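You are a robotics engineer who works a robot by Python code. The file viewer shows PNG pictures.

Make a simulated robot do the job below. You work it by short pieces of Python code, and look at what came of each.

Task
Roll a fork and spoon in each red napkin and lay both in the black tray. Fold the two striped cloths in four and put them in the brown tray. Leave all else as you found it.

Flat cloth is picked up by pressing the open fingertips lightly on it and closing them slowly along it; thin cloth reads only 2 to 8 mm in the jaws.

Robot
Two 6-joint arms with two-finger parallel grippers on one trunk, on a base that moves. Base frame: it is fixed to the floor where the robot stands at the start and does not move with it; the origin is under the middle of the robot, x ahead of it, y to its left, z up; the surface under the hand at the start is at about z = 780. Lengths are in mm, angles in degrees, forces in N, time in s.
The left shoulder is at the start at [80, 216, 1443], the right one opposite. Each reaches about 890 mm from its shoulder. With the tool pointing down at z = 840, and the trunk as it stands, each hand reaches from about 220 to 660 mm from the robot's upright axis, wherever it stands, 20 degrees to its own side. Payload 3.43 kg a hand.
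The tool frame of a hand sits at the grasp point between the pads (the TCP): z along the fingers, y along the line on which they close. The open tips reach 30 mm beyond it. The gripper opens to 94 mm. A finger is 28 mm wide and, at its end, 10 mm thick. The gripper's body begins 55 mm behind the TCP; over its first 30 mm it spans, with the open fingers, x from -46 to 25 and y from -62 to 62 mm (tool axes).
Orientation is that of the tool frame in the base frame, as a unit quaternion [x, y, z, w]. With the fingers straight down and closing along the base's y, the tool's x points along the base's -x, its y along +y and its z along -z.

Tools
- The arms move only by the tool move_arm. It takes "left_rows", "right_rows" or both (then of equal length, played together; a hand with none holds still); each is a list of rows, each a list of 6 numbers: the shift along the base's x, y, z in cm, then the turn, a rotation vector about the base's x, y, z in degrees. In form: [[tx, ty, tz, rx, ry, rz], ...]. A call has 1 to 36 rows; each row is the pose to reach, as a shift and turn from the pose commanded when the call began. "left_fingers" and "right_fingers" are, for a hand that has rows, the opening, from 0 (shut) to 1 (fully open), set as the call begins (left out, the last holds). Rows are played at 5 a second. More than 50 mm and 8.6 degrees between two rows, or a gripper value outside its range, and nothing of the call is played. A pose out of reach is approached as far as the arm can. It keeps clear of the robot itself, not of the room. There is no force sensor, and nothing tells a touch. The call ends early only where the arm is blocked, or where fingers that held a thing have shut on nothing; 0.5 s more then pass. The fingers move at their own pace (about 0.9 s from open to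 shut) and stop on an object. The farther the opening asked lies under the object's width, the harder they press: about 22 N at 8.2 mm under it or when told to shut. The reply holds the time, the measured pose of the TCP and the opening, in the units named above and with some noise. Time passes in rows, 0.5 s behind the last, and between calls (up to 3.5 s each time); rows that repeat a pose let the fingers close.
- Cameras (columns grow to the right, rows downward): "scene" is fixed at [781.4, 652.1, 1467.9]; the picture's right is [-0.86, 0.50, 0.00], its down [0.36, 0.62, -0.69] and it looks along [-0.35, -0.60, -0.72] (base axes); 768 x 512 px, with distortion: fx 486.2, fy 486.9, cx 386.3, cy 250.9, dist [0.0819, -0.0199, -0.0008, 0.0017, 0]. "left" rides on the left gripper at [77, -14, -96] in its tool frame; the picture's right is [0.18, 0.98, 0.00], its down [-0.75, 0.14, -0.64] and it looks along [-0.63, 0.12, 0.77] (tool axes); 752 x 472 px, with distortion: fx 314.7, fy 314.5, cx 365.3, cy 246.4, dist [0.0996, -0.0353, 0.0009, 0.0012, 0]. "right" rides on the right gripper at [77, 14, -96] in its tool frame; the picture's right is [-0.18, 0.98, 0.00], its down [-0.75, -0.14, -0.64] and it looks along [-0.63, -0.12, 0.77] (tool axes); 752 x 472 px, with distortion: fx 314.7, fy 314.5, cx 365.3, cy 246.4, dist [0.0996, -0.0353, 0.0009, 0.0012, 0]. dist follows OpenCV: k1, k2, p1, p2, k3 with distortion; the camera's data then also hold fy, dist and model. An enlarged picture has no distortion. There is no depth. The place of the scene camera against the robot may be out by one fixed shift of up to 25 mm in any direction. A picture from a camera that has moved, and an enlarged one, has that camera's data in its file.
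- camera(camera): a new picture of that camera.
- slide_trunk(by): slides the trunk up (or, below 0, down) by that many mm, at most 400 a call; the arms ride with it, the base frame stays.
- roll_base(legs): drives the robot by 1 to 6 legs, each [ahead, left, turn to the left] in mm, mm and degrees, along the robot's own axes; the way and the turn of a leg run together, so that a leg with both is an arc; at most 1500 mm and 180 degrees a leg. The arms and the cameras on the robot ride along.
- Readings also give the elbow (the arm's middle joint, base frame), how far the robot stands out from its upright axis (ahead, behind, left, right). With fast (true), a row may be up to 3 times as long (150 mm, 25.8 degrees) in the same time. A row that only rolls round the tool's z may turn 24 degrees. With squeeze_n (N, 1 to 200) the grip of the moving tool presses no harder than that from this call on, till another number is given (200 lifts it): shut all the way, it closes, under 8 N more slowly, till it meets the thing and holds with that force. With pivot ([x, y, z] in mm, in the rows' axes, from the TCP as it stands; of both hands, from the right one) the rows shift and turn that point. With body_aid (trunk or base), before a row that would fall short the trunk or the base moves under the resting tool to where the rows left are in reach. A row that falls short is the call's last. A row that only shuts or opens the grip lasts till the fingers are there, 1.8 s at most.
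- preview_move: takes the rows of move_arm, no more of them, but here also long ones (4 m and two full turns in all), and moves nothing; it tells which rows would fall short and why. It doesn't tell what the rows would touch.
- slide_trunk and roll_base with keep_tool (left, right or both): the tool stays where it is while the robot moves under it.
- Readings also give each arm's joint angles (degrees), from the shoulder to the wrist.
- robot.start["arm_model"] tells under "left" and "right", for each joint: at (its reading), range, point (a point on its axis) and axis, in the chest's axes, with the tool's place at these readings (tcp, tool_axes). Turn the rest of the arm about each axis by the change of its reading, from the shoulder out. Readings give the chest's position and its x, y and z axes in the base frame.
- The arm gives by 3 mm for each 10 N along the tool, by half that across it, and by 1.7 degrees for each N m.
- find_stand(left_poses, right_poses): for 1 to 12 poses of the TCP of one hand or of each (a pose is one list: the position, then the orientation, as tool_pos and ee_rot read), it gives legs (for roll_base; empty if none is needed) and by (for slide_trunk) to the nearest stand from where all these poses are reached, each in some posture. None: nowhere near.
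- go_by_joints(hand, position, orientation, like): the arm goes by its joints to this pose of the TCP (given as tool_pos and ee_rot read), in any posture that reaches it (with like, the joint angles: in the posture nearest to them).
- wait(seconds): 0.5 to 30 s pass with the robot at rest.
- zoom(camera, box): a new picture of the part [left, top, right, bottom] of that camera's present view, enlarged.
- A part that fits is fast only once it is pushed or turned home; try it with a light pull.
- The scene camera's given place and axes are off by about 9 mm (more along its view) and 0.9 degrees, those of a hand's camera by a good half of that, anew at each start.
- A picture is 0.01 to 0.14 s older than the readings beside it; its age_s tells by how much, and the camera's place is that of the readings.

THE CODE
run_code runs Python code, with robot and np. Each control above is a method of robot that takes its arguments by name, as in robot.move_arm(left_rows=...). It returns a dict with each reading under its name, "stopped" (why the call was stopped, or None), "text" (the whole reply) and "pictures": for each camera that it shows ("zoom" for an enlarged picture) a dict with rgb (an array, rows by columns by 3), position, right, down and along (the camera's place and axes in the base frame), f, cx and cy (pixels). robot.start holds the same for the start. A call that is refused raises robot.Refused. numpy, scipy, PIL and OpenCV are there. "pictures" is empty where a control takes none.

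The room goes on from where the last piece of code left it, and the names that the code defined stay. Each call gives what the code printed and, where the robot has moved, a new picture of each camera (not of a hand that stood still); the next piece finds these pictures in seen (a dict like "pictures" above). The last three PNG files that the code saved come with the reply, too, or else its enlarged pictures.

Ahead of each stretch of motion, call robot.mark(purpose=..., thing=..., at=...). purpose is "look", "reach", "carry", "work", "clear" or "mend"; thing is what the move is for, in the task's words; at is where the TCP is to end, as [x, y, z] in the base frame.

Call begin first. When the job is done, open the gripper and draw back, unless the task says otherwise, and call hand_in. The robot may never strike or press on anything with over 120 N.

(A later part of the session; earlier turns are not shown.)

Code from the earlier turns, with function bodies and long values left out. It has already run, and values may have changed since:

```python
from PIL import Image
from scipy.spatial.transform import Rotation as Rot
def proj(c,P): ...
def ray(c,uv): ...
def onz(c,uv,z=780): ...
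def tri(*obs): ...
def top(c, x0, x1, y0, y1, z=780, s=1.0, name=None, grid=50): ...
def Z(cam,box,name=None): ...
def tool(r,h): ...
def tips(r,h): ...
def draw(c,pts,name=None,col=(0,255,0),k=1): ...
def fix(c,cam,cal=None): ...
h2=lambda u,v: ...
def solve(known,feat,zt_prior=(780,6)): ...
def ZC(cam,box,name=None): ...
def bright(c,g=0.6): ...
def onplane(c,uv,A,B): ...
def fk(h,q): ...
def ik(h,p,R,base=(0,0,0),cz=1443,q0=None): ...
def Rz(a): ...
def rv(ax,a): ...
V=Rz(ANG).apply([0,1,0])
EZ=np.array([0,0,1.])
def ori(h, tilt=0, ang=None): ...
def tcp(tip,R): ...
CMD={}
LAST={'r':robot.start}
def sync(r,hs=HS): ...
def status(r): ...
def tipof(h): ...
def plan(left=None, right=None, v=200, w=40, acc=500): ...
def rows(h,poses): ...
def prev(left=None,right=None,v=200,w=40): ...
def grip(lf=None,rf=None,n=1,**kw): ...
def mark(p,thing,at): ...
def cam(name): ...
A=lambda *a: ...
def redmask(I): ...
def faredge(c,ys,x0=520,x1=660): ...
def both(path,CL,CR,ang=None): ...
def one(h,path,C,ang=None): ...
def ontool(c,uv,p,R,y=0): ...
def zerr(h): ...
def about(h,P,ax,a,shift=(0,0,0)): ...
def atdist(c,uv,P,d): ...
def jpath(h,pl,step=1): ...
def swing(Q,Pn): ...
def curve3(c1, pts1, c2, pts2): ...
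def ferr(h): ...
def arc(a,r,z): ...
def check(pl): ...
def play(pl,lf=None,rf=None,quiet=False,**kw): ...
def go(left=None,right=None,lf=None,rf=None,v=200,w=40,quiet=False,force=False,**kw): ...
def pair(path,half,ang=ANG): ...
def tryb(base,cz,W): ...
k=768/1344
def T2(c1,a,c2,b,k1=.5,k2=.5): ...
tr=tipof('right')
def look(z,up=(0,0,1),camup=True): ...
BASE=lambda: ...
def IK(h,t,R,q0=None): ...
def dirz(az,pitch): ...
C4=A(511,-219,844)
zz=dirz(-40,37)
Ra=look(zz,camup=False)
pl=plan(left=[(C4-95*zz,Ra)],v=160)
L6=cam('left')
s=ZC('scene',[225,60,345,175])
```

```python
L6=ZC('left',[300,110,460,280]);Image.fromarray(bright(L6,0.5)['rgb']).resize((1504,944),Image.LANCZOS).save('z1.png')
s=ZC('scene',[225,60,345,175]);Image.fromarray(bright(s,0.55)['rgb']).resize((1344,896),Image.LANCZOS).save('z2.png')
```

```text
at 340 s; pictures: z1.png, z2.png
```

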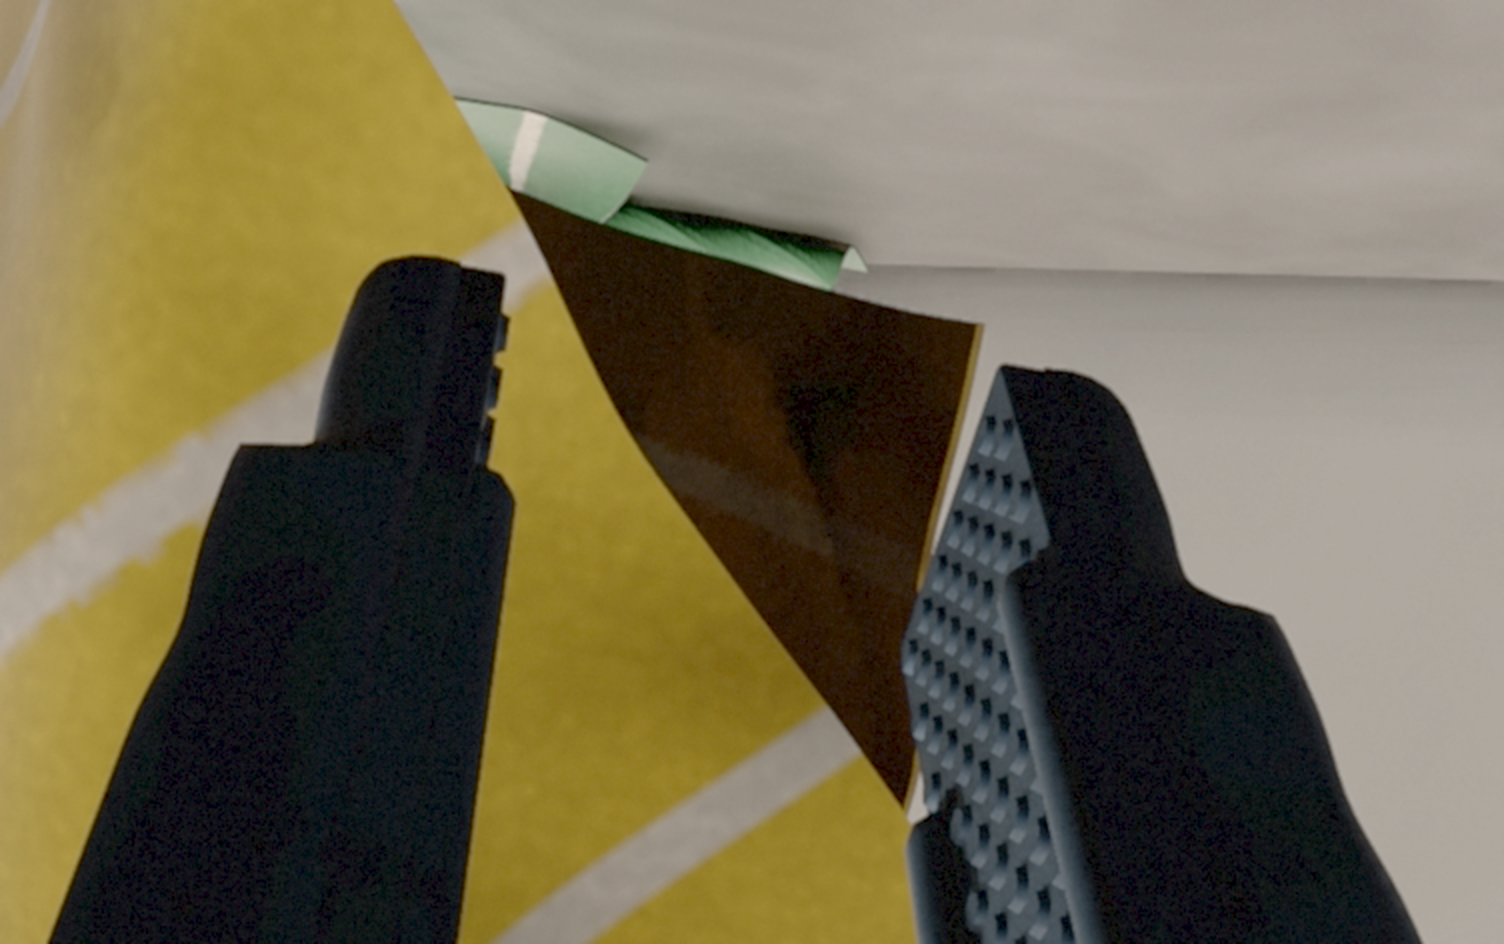

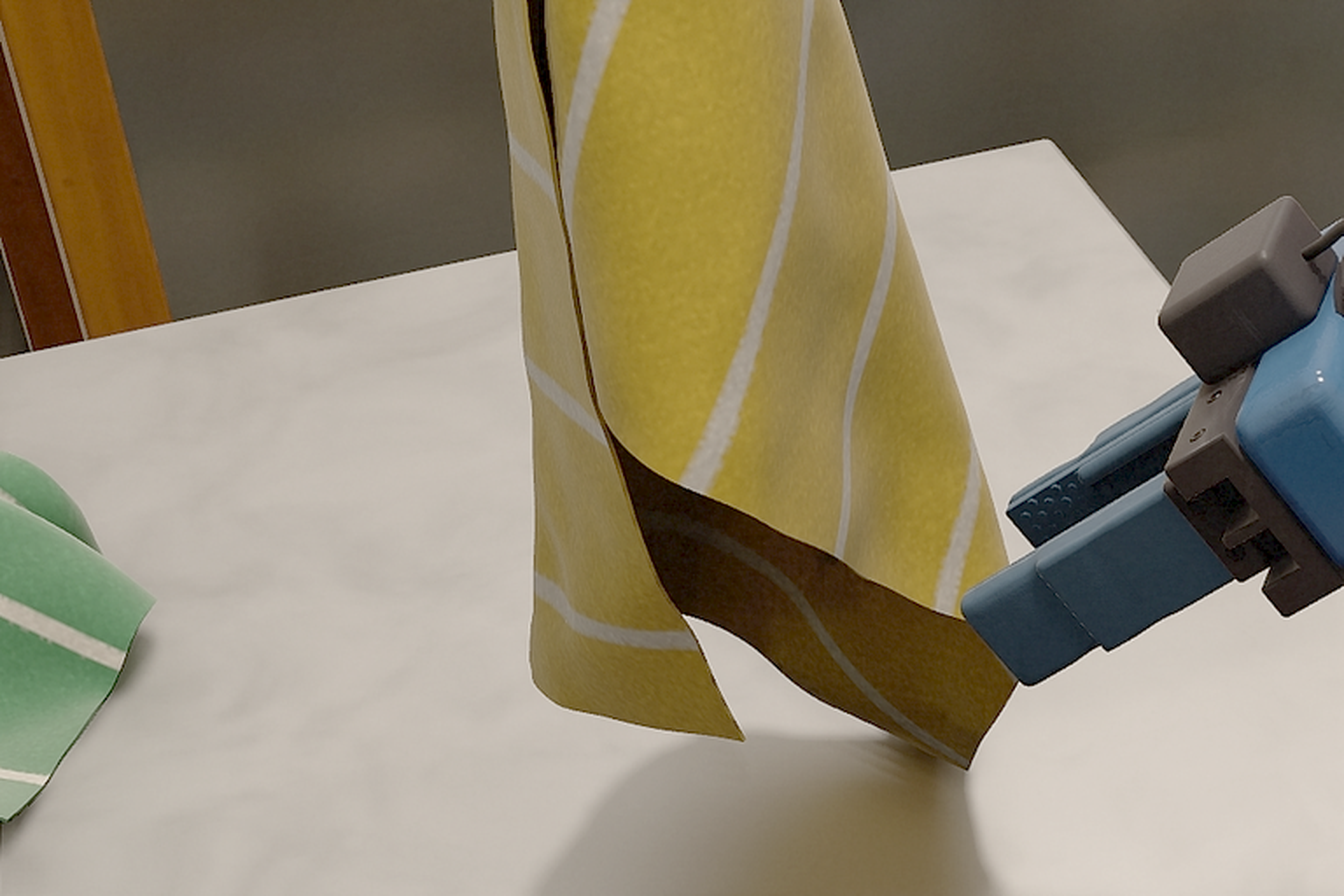

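```python
C4=T2(s,(744,740),L6,(980,324),k,.5)
St=T2(s,(695,640),L6,(925,575),k,.5)
T2(s,(605,435),L6,(912,815),k,.5)
print('side edge');curve3(s,[(690*k,733*k),(630*k,720*k),(570*k,708*k)],L6,np.array([(980,324),(900,307),(830,290),(700,252),(600,220),(515,190)])/2)
print('other edge');curve3(s,[(695*k,490*k),(842*k,560*k)],L6,np.array([(905,805),(845,730),(640,445),(530,230),(400,0)])/2)
print(np.linalg.norm(C4-tipof('right')))
```

```text
[ 528.5 -185.3  869.6] 0.4
[ 535.6 -191.   899.1] 0.2
[ 548.7 -201.4  941.1] 13.2
side edge
(394.2857142857143, 418.85714285714283) (array([ 538.3, -199.7,  865.9]), [np.float64(0.0), np.float64(0.0)])
(360.0, 411.4285714285714) (array([ 547.7, -221.1,  860.2]), [np.float64(0.1), np.float64(0.1)])
(325.7142857142857, 404.57142857142856) (array([ 557.4, -243.3,  853.8]), [np.float64(0.0), np.float64(0.0)])
other edge
(397.1428571428571, 280.0) (array([ 530.5, -190.5,  933.4]), [np.float64(6.9), np.float64(6.9)])
(481.1428571428571, 320.0) (array([ 496.8, -181.4,  916.1]), [np.float64(0.1), np.float64(0.1)])
381.44578407414303
at 340 s; pictures: none, as the robot has not moved
```

```python
sync(LAST['r'])
un=lambda v:np.array(v,float)/np.linalg.norm(v)
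t_=un(St-C4);s_=un(A(539.5,-202,865.3)-C4);s_=un(s_-t_*(s_@t_))
a=np.radians(14);zz=np.cos(a)*s_-np.sin(a)*t_;xx=-(np.cos(a)*t_+np.sin(a)*s_)
Ra=Rot.from_matrix(np.c_[xx,np.cross(zz,xx),zz]);G=C4+13*t_+12*s_
print(zz,G)
pl=plan(left=[(A(478,-146,911),Rot.from_rotvec((Ra*CMD['left'][1].inv()).as_rotvec()*.6)*CMD['left'][1]),(G-55*zz,Ra),(G-20*zz,Ra),(G+8*zz,Ra)],v=[90,80,60,50]);print(check(pl));jpath('left',pl,3)
```

```text
[ 0.45113536 -0.73647626 -0.50406309] [ 537.75707589 -197.36080617  878.64673977]
(True, 'every row is in reach')
left [ 437. -151.  920.] [ -5 -12   0 114  33 -58 -42] 0.0
left [ 470. -126.  927.] [  5  -4   0 105  50 -70 -58] 0.0
left [ 506. -143.  916.] [  4   3   0  94  54 -70 -63] 0.0
left [ 520. -168.  899.] [  0   5   0  88  54 -65 -64] 0.0
left [ 528. -181.  890.] [ -2   7   0  85  54 -62 -65] 0.0
left [ 528. -181.  890.] [ -2   7   0  85  54 -62 -65] 0.0
at 340 s; pictures: scene
```

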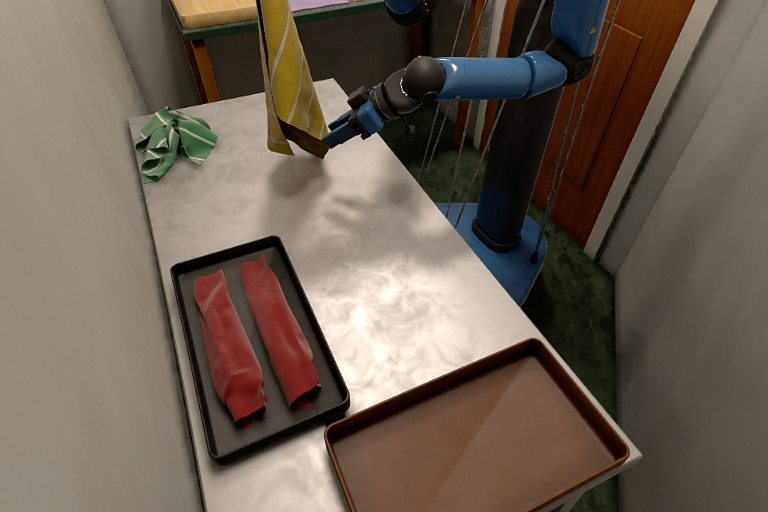

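```python
mark('reach','second corner of the yellow striped cloth',tcp(G+8*zz,Ra))
play(pl,lf=26)
L6=ZC('left',[280,90,480,260]);Image.fromarray(bright(L6,0.55)['rgb']).save('z1.png')
s=ZC('scene',[235,80,335,175]);Image.fromarray(bright(s,0.55)['rgb']).save('z2.png')
```

```text
t=342.5 stop=None base=[-39.6, -228.1, -0.5] cz=1379
 left tip=[ 541.6 -204.   874.8] gap=25.8 err=[ 0.2 -0.8  0.3] 0.3deg q=[ -2   7   0  85  54 -62 -64]
 right tip=[ 511.7 -271.2 1240.2] gap=2.2 err=[0.1 0.  0. ] 0.0deg q=[-37  19   0 137 -36 -91 -75]
at 342 s; pictures: scene, left, z1.png, z2.png
```

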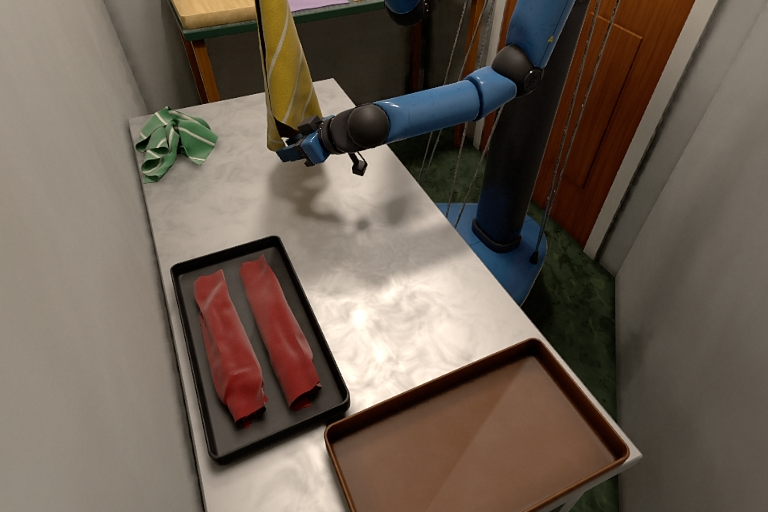

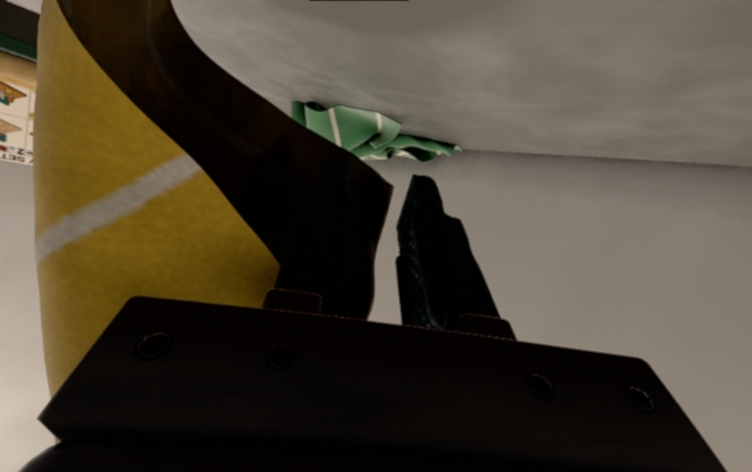

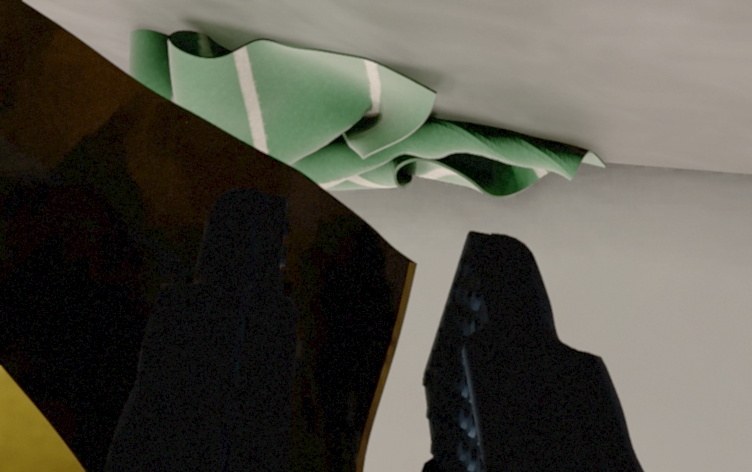

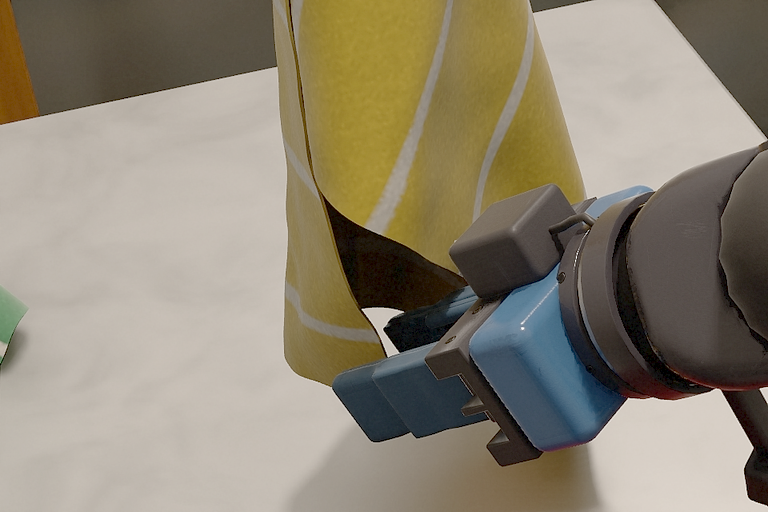

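```python
mark('work','take the second corner of the yellow striped cloth',tcp(G+8*zz,Ra))
grip(lf=0,squeeze_n=200)
print(LAST['r']['left_finger_gap'])
def slerp(R0,R1,f): return Rot.from_rotvec((R1*R0.inv()).as_rotvec()*f)*R0
RL=ori('left',48);RR=ori('right',48);R0l=CMD['left'][1];R0r=CMD['right'][1]
Cm=A(545,-232,1110)
pl=plan(left=[(A(552,-130,915),slerp(R0l,RL,.3)),(A(558,-72,995),slerp(R0l,RL,.65)),(Cm+184*V,RL)],
        right=[(A(514,-320,1222),slerp(R0r,RR,.2)),(A(520,-378,1175),slerp(R0r,RR,.55)),(Cm-184*V,RR)],v=130)
print(check(pl));jpath('left',pl,3);jpath('right',pl,3)
print([round(np.linalg.norm((a[0]+a[1].apply([0,0,30]))-(b[0]+b[1].apply([0,0,30])))) for a,b in zip(pl['left'],pl['right'])])
```

```text
t=343.2 stop=None base=[-39.6, -228.1, -0.5] cz=1379
 left tip=[ 541.7 -204.   874.4] gap=1.9 err=[ 0.3 -0.8 -0.1] 0.3deg q=[ -2   7   0  85  54 -62 -64]
 right tip=[ 511.7 -271.2 1240.2] gap=2.2 err=[0.1 0.  0. ] 0.0deg q=[-37  19   0 137 -36 -91 -75]
1.9
(True, 'every row is in reach')
left [ 528. -177.  892.] [ -1   7   0  85  53 -63 -65] 0.0
left [ 535. -126.  923.] [  2   6   0  95  41 -70 -68] 0.0
left [539. -81. 976.] [  4   7   0 107  28 -79 -74] 0.0
left [ 540.  -56. 1043.] [  2   9   0 118  15 -86 -81] 0.0
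left [ 540.  -47. 1111.] [ -1  13   0 126   5 -93 -89] 0.0
left [ 539.  -47. 1130.] [ -2  15   0 128   2 -95 -92] 0.0
right [ 484. -272. 1250.] [-36  19   0 137 -36 -91 -75] 0.0
right [ 486. -307. 1239.] [-30  17   0 140 -30 -94 -78] 0.0
right [ 491. -352. 1213.] [-22  15   0 141 -22 -96 -80] 0.0
right [ 497. -388. 1177.] [-14  13   0 139 -15 -97 -81] 0.0
right [ 504. -410. 1140.] [-10  11   0 135 -11 -97 -82] 0.0
right [ 506. -413. 1130.] [ -9  11   0 133 -10 -97 -82] 0.0
[373, 371, 368, 365, 362, 360, 359, 358, 357, 356, 358, 361, 365, 367, 368]
at 343 s; pictures: scene, left
```

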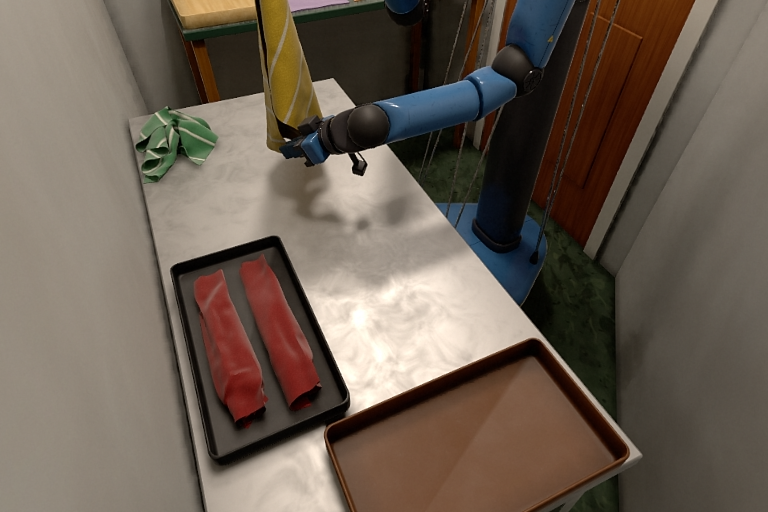

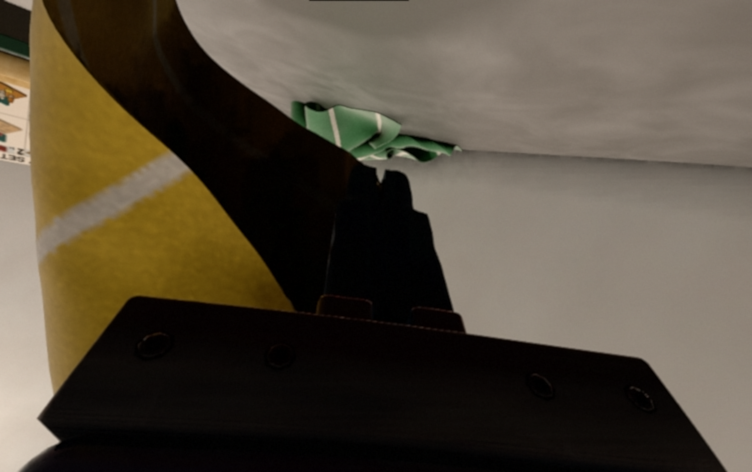

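```python
mark('work','spread the yellow striped cloth',tcp(Cm+184*V,RL))
play(pl)
s=ZC('scene',[170,0,400,230]);Image.fromarray(bright(s,0.7)['rgb']).resize((1344,896),Image.LANCZOS).save('z1.png')
```

```text
t=346.6 stop=None base=[-39.7, -228.1, -0.5] cz=1379
 left tip=[ 562.2  -49.3 1110.6] gap=1.9 err=[ 0.4 -0.7  0.5] 0.2deg q=[ -3  15   0 128   2 -95 -91]
 right tip=[ 528.4 -415.1 1110.1] gap=2.2 err=[0.1 0.  0.1] 0.4deg q=[ -9  11   0 133 -10 -97 -82]
at 347 s; pictures: scene, right, left, z1.png
```

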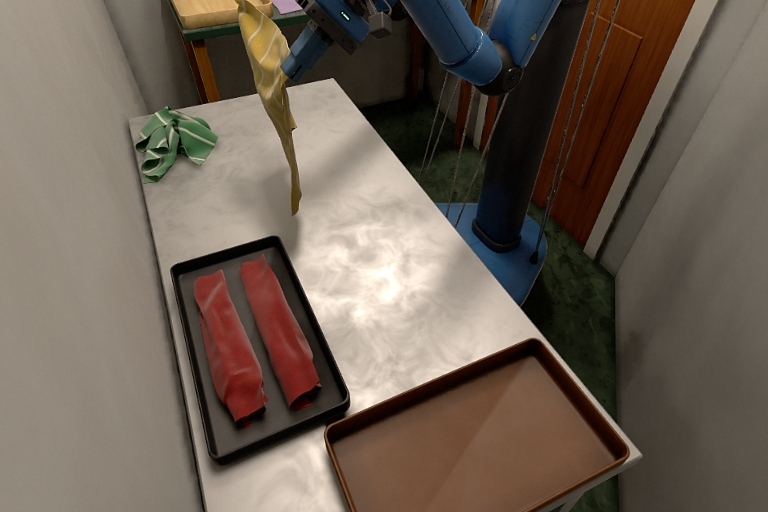

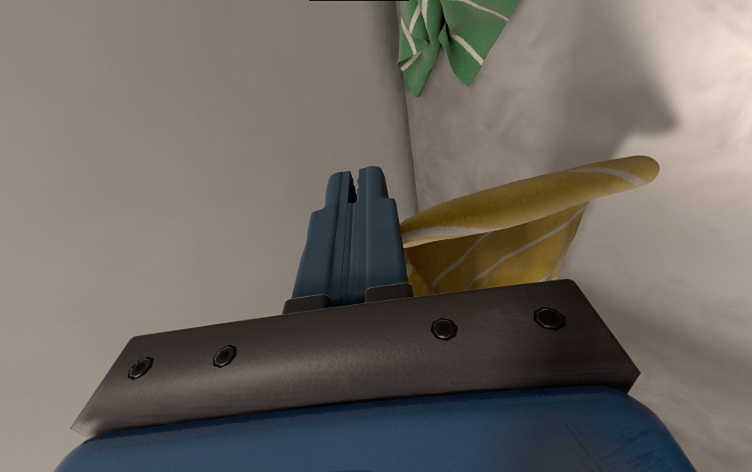

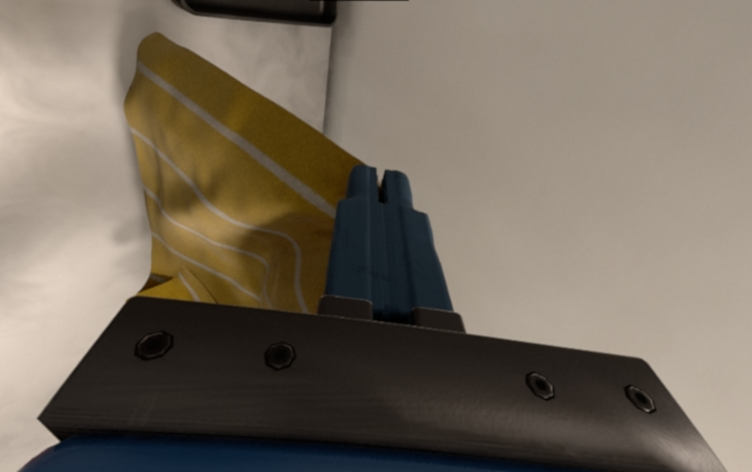

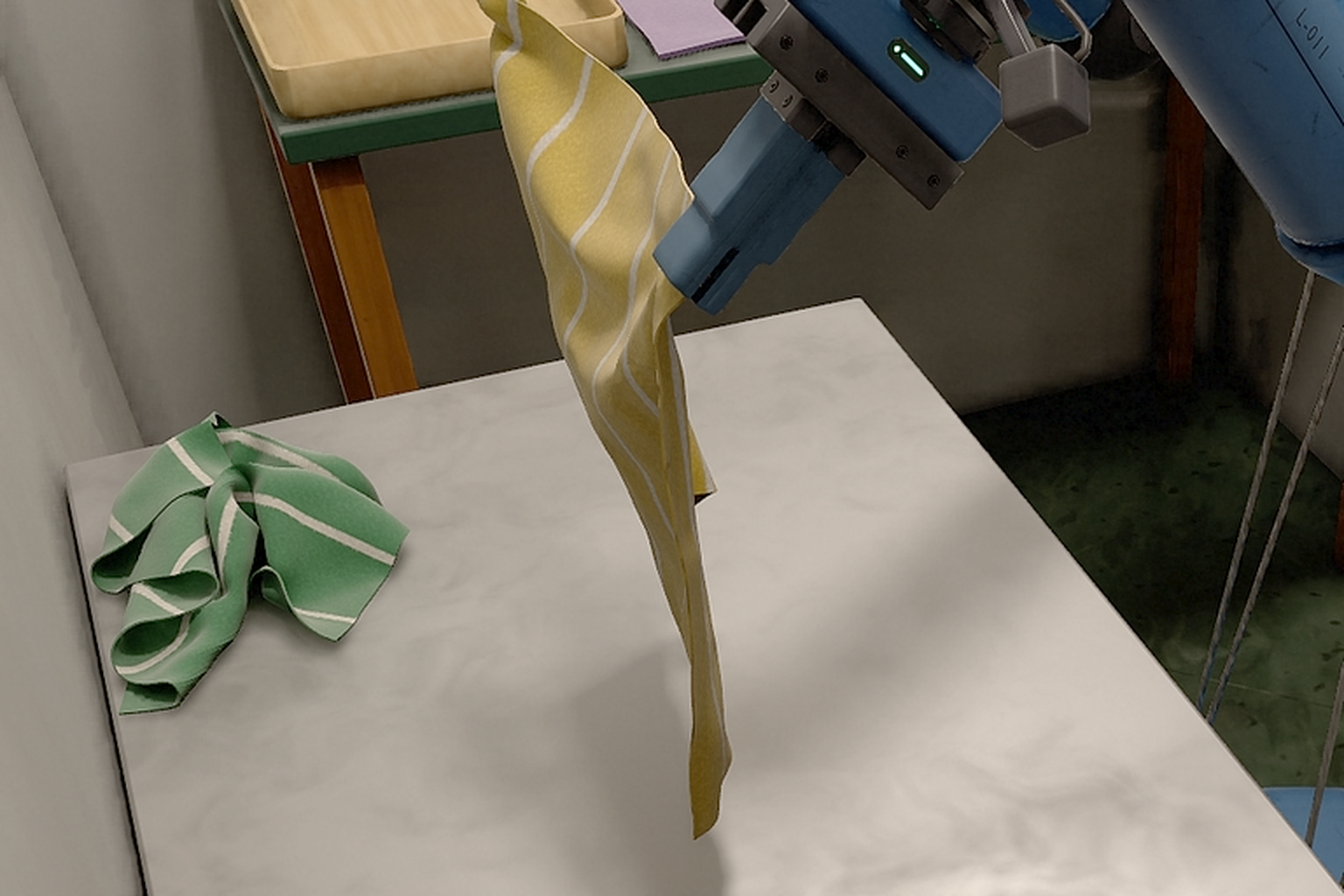

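```python
L7=ZC('left',[100,0,400,320]);Image.fromarray(bright(L7,0.6)['rgb']).resize((1504,944),Image.LANCZOS).save('z1.png')
R7=ZC('right',[340,120,680,330]);Image.fromarray(bright(R7,0.6)['rgb']).resize((1504,944),Image.LANCZOS).save('z2.png')
s=ZC('scene',[170,0,400,230]);Image.fromarray(bright(s,0.7)['rgb']).resize((1344,896),Image.LANCZOS).save('z3.png')
l=cam('left');print(tri((s,(697*k,840*k)),(l,(155,33))))
```

```text
(array([593.6, -53.3, 834. ]), [np.float64(1.2), np.float64(1.2)])
at 349 s; pictures: z1.png, z2.png, z3.png
```

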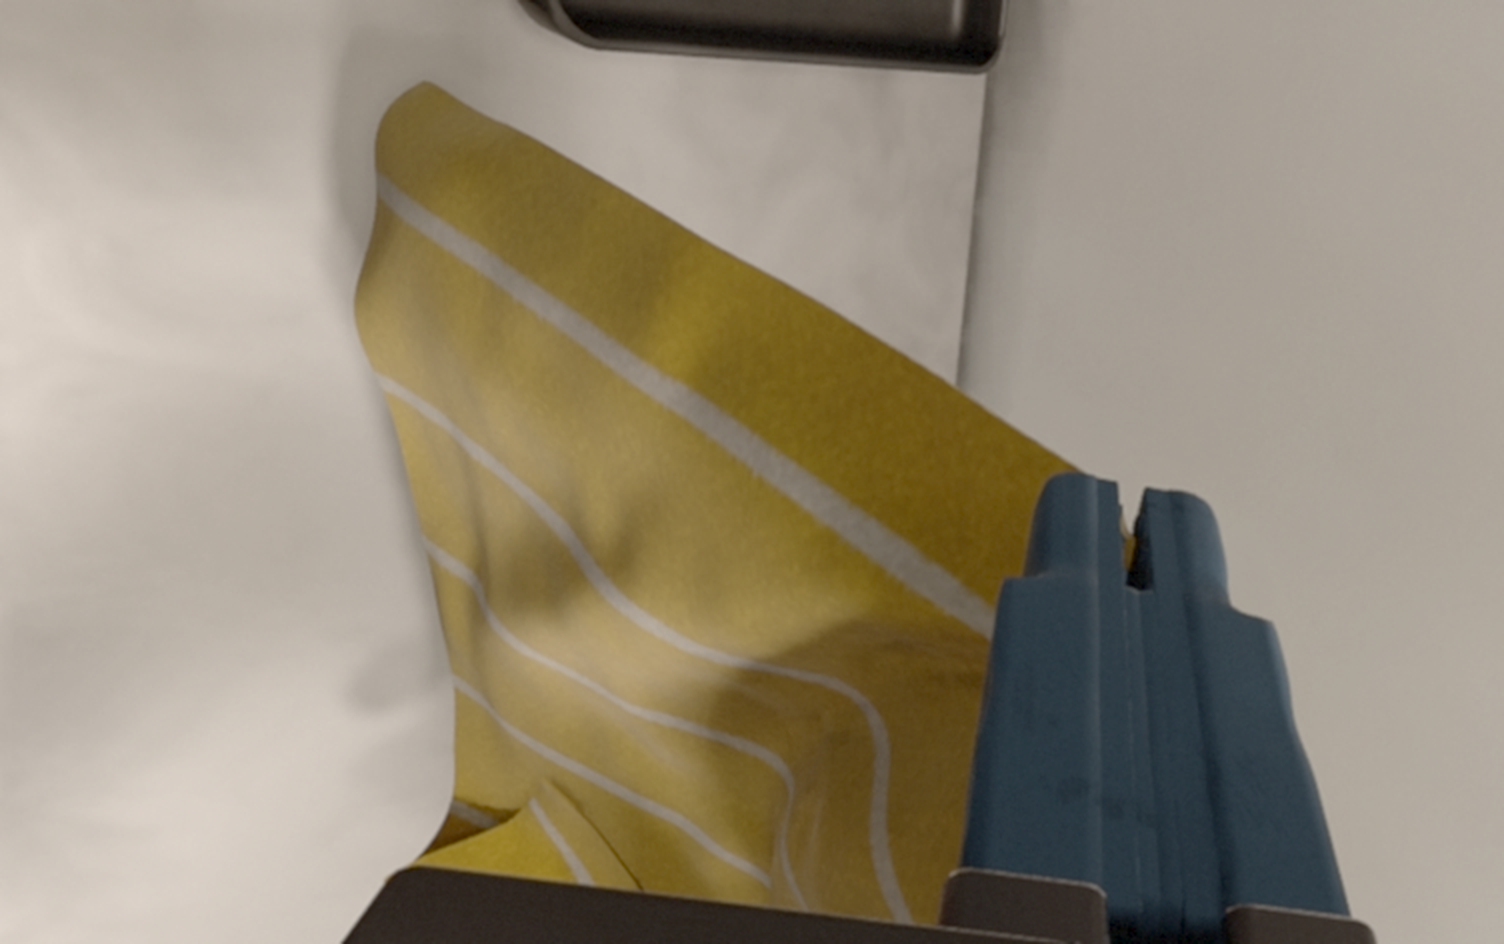

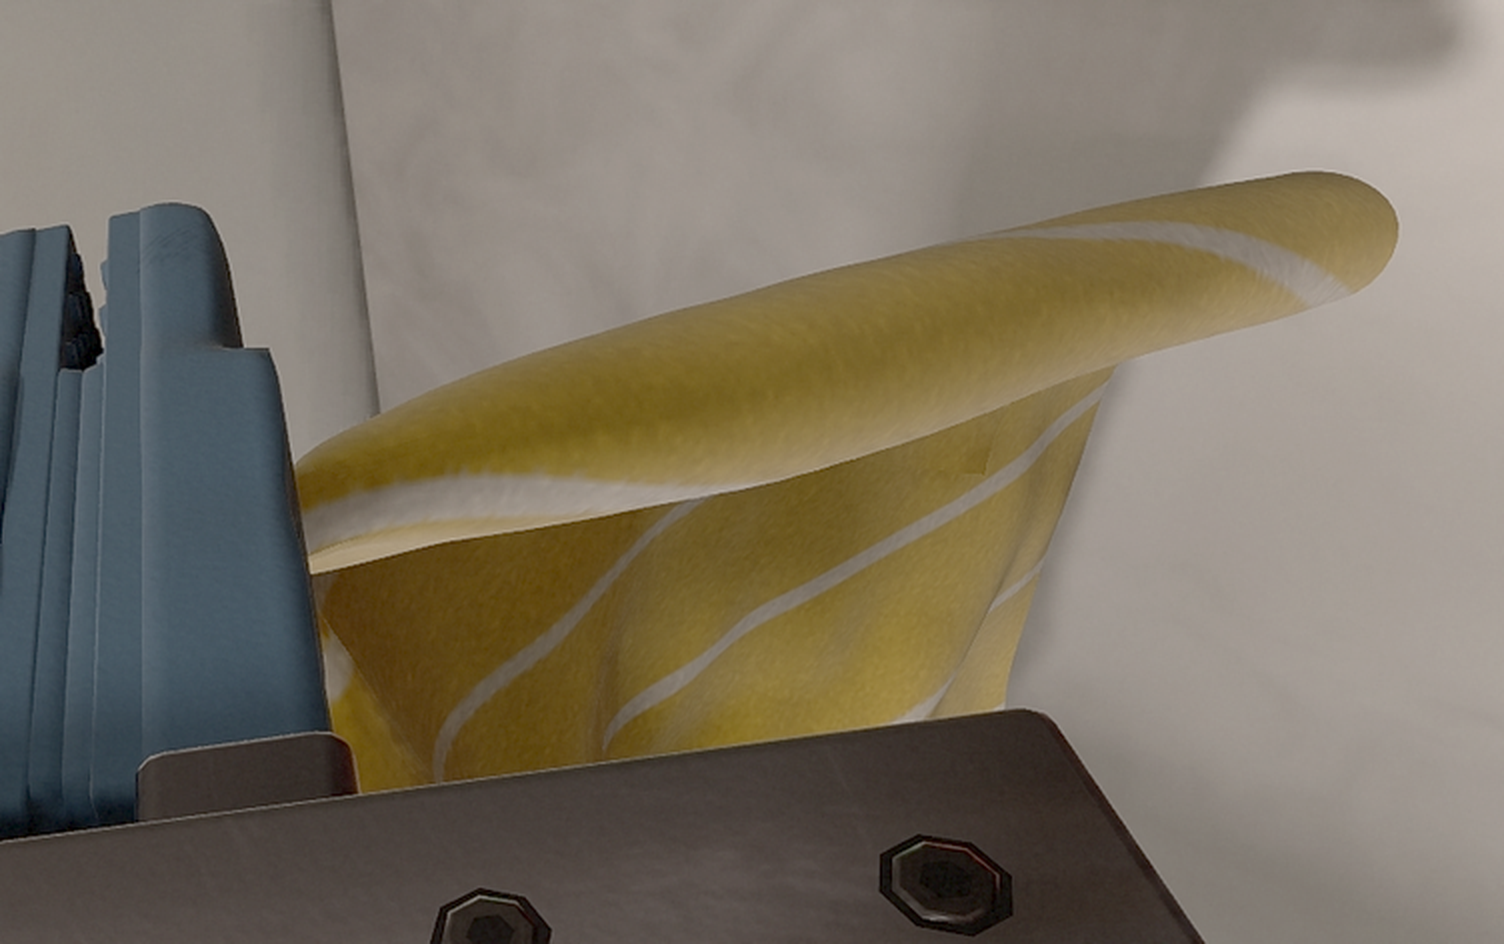

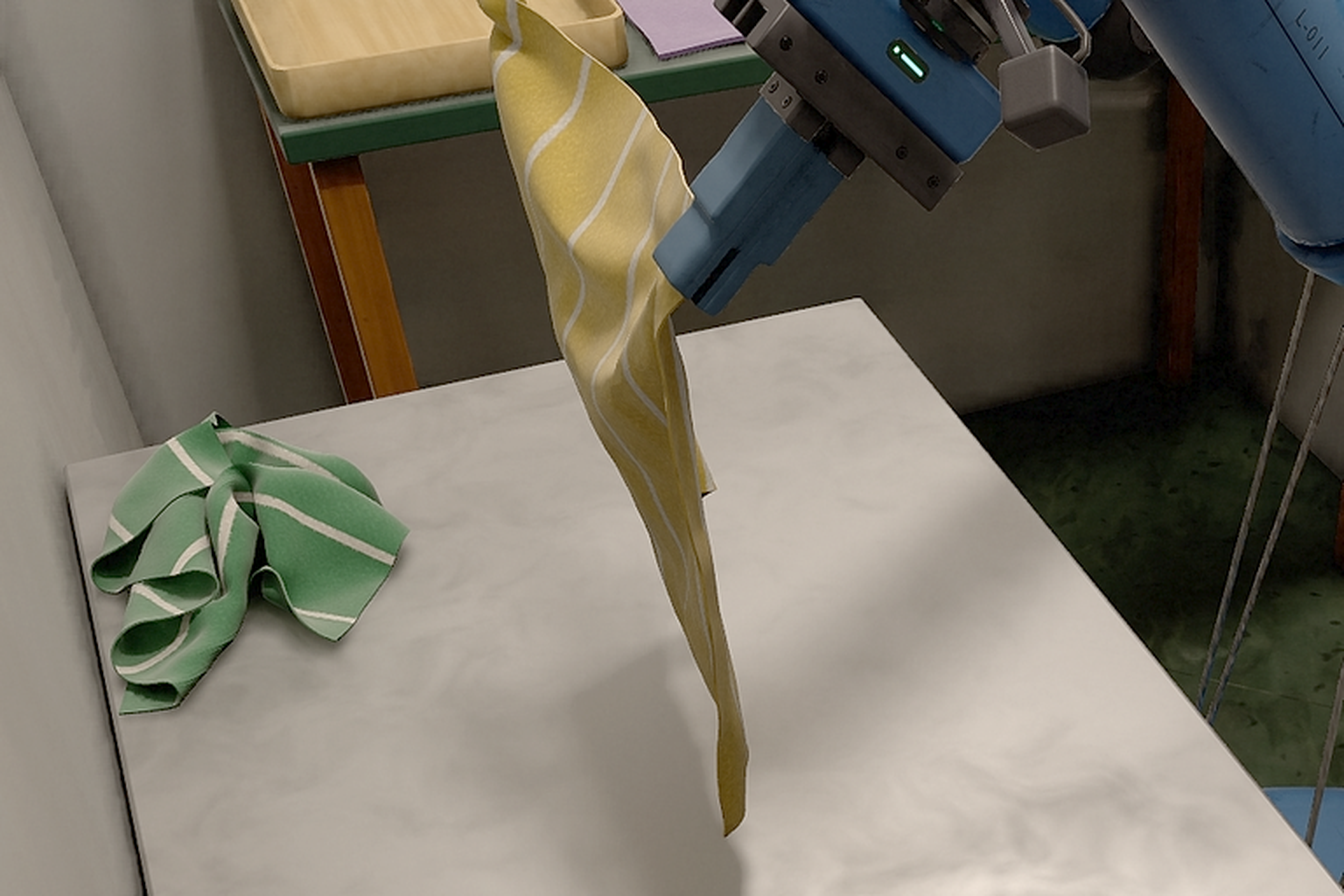

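```python
s=cam('scene')
top(s,300,780,310,640,z=811,s=2.5,name='t1.png')
top(s,300,780,310,640,z=785,s=2.5,name='t2.png')
```

```text
at 349 s; pictures: t1.png, t2.png
```

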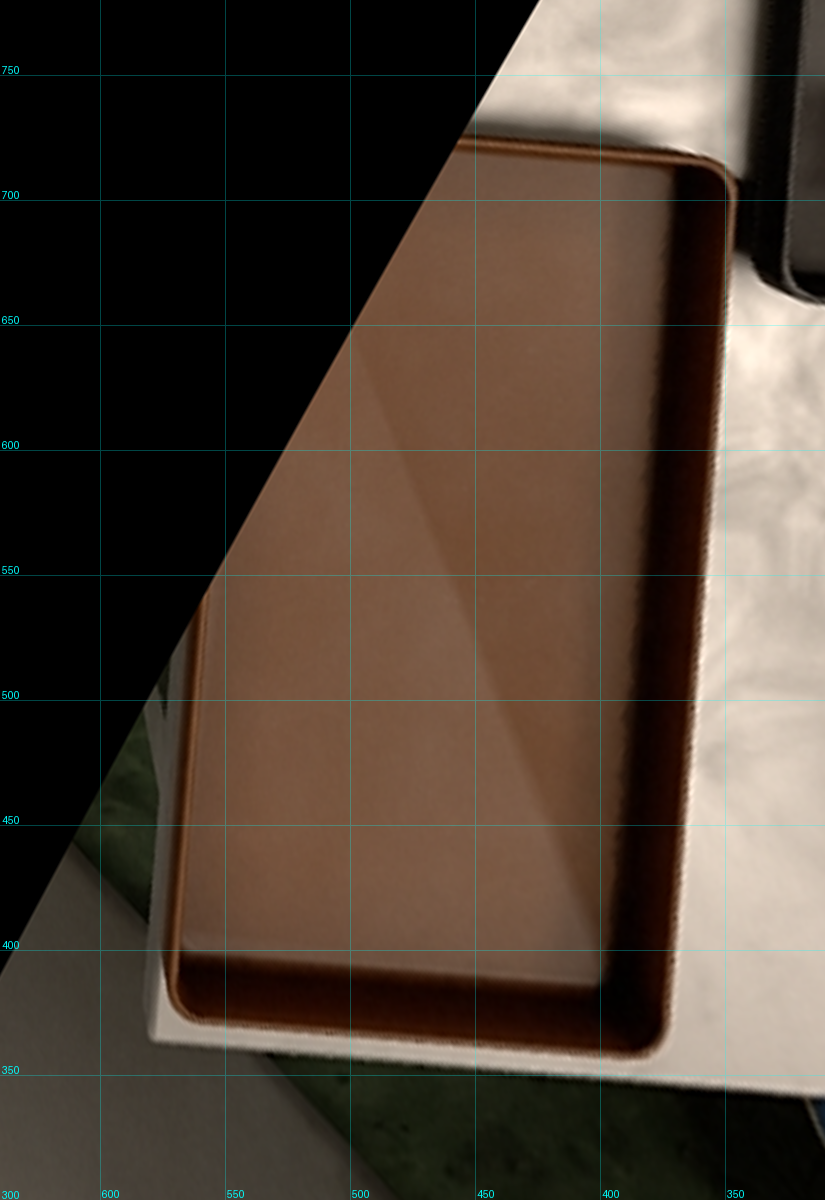

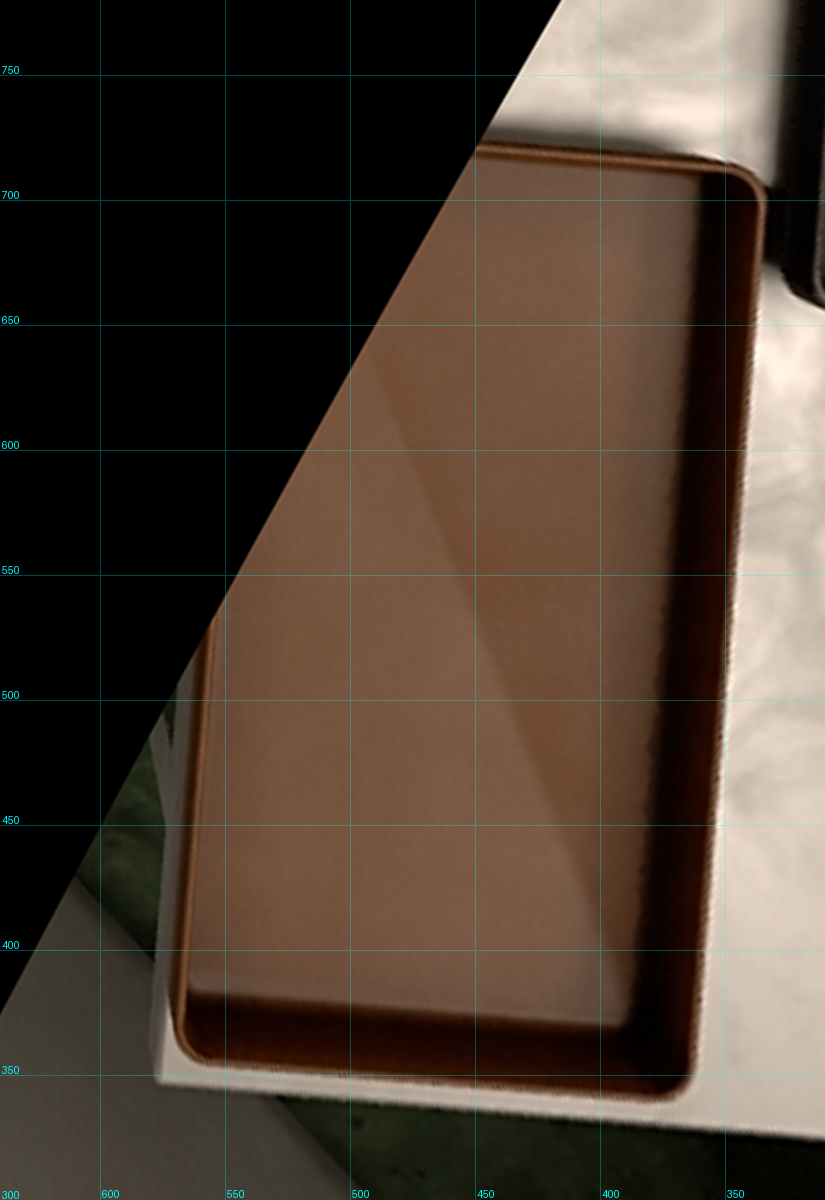

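```python
sync(LAST['r'])
th=-35;u1=Rz(th).apply([1,0,0]);v1=Rz(th).apply([0,1,0])
d=un(v1-EZ)
def Rdiag(az,p,d):
    z=dirz(az,p);x=-un(d-z*(d@z));return Rot.from_matrix(np.c_[x,np.cross(z,x),z])
H=A(420,-160,1110)
for az,p in [(90,0),(100,0),(100,15),(110,10)]:
    R=Rdiag(az,p,d);print(az,p,IK('right',H-186*v1,R),np.round(R.apply([1,0,0]),2),np.degrees((R*CMD['right'][1].inv()).magnitude()))
print(IK('left',H+186*v1,ori('left',48,th)))
```

```text
90 0 (array([ 20,  -8,   0, 122, -81, 109, -94]), 0.0) [-0.5   0.    0.87] 170.30609456800784
100 0 (array([ 17,  -2,   0, 116, -78, 115, -99]), 0.0) [-0.57 -0.1   0.82] 179.32285285145963
100 15 (array([  15,   -1,    0,  125,   91, -115,   79]), 18.7) [-0.69  0.07  0.72] 167.52638795704584
110 10 (array([  12,    2,    0,  118,   97, -115,   76]), 35.3) [-0.68 -0.11  0.72] 164.5168422515165
(array([  18,   16,    0,  126,   37, -104, -120]), 0.0)
at 349 s; pictures: none, as the robot has not moved
```

```python
H=A(560,-240,1110)
def Rroll(az,p,roll):
    # roll 0: camera up; roll>0: camera turned toward the tool's left (diagonal points outward)
    R=look(dirz(az,p));return R*Rot.from_euler('z',-roll,degrees=True)
q0=np.array(LAST['r']['right_joint angles'],float);q0[6]=-160
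for az in (-40,-20,0,20,40):
  for p in (0,20,40):
    R=Rroll(az,p,0);print(az,p,IK('right',H-186*v1,R,q0),np.round(Rroll(az,p,20).apply([1,0,0]),2))
```

```text
-40 0 (array([ -41,   -5,    0,  119,  -86,  -82, -114]), 0.0) [0.22 0.26 0.94]
-40 20 (array([ -39,    1,    0,  128,  -67,  -94, -131]), 0.0) [0.47 0.06 0.88]
-40 40 (array([ -32,   11,    0,  132,  -51, -111, -142]), 0.0) [ 0.68 -0.13  0.72]
-20 0 (array([ -35,  -17,    0,  130,  -74,  -57, -117]), 0.0) [0.12 0.32 0.94]
-20 20 (array([ -32,  -10,    0,  139,  -49,  -77, -142]), 0.0) [0.42 0.21 0.88]
-20 40 (array([ -25,    4,    0,  142,  -34, -103, -156]), 0.0) [0.68 0.11 0.72]
0 0 (array([ -17,  -26,    0,  136,  -40,  -25, -143]), 0.0) [0.   0.34 0.94]
0 20 (array([ -15,  -17,    0,  146,  -16,  -60, -167]), 0.0) [0.32 0.34 0.88]
0 40 (array([ -14,    0,    0,  147,  -10,  -97, -172]), 3.3) [0.6  0.34 0.72]
20 0 (array([ -11,  -27,    0,  135,   -6,  -17, -172]), 46.4) [-0.12  0.32  0.94]
20 20 (array([ -13,  -19,    0,  145,   -6,  -55, -172]), 55.0) [0.19 0.43 0.88]
20 40 (array([  -8,    1,    0,  147,    5,  -99, -172]), 61.5) [0.45 0.53 0.72]
40 0 (array([ -13,  -27,    0,  134,   -4,  -15, -172]), 112.1) [-0.22  0.26  0.94]
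40 20 (array([ -14,  -20,    0,  145,   -3,  -53, -172]), 120.2) [0.03 0.47 0.88]
40 40 (array([   7,   12,    0,  143,   38, -115, -172]), 106.0) [0.24 0.65 0.72]
at 349 s; pictures: none, as the robot has not moved
```

```python
H=A(555,-225,1110)
RR=Rroll(-2,20,0);RL=ori('left',48,th)
pl=plan(left=[(H+190*v1,RL)],right=[(H-190*v1+6*EZ,RR)],v=120);ok,t=check(pl);print(ok,t);jpath('right',pl,3);jpath('left',pl,5)
print([round(np.linalg.norm((a[0]+a[1].apply([0,0,30]))-(b[0]+b[1].apply([0,0,30])))) for a,b in zip(pl['left'],pl['right'])])
```

```text
True every row is in reach
right [ 505. -412. 1130.] [ -9  11   0 134 -11 -97 -83] 0.0
right [ 487. -404. 1130.] [-13   6   0 137 -17 -92 -99] 0.0
right [ 465. -395. 1128.] [ -17    0    0  140  -22  -85 -117] 0.0
right [ 444. -388. 1127.] [ -20   -7    0  143  -25  -76 -135] 0.0
right [ 423. -381. 1126.] [ -22  -14    0  145  -25  -66 -155] 0.0
right [ 418. -380. 1126.] [ -22  -16    0  146  -25  -64 -160] 0.0
left [ 542.  -48. 1131.] [ -2  15   0 128   2 -94 -92] 0.0
left [ 580.  -51. 1130.] [   2   20    0  119   13  -92 -102] 0.0
left [ 622.  -54. 1130.] [   5   27    0  107   24  -91 -113] 0.0
left [ 646.  -57. 1130.] [   6   31    0   99   29  -90 -120] 0.0
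[367, 365, 363, 361, 361, 360, 361, 362, 363, 366, 369, 372, 376, 379, 380]
at 349 s; pictures: scene
```

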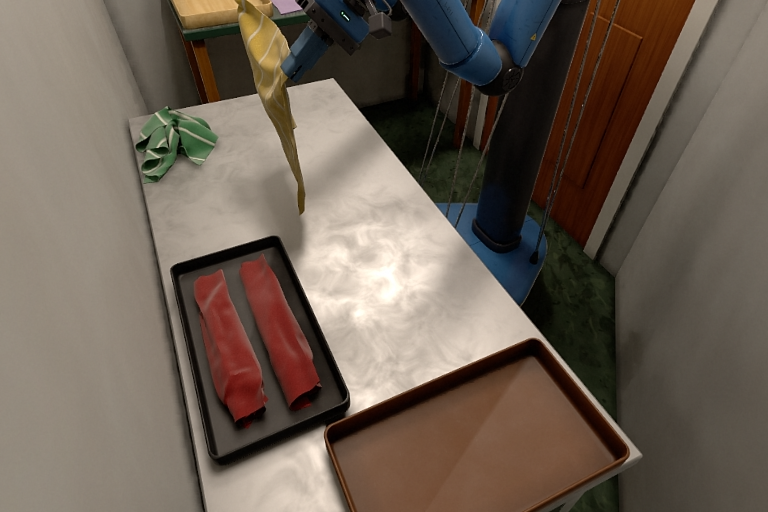

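```python
mark('work','shake out the curl of the yellow striped cloth',tcp(H-190*v1,RR))
play(pl)
s=ZC('scene',[150,0,400,240]);Image.fromarray(bright(s,0.7)['rgb']).resize((1344,896),Image.LANCZOS).save('z1.png')
```

```text
t=352.0 stop=None base=[-39.6, -228.1, -0.5] cz=1379
 left tip=[ 662.9  -70.5 1108.9] gap=1.9 err=[-1.  -0.9 -1.2] 0.4deg q=[   6   31    0  100   29  -90 -120]
 right tip=[ 446.2 -379.3 1116.4] gap=2.5 err=[0.1 1.1 0.1] 0.9deg q=[ -22  -16    0  146  -24  -63 -160]
at 352 s; pictures: scene, right, left, z1.png
```

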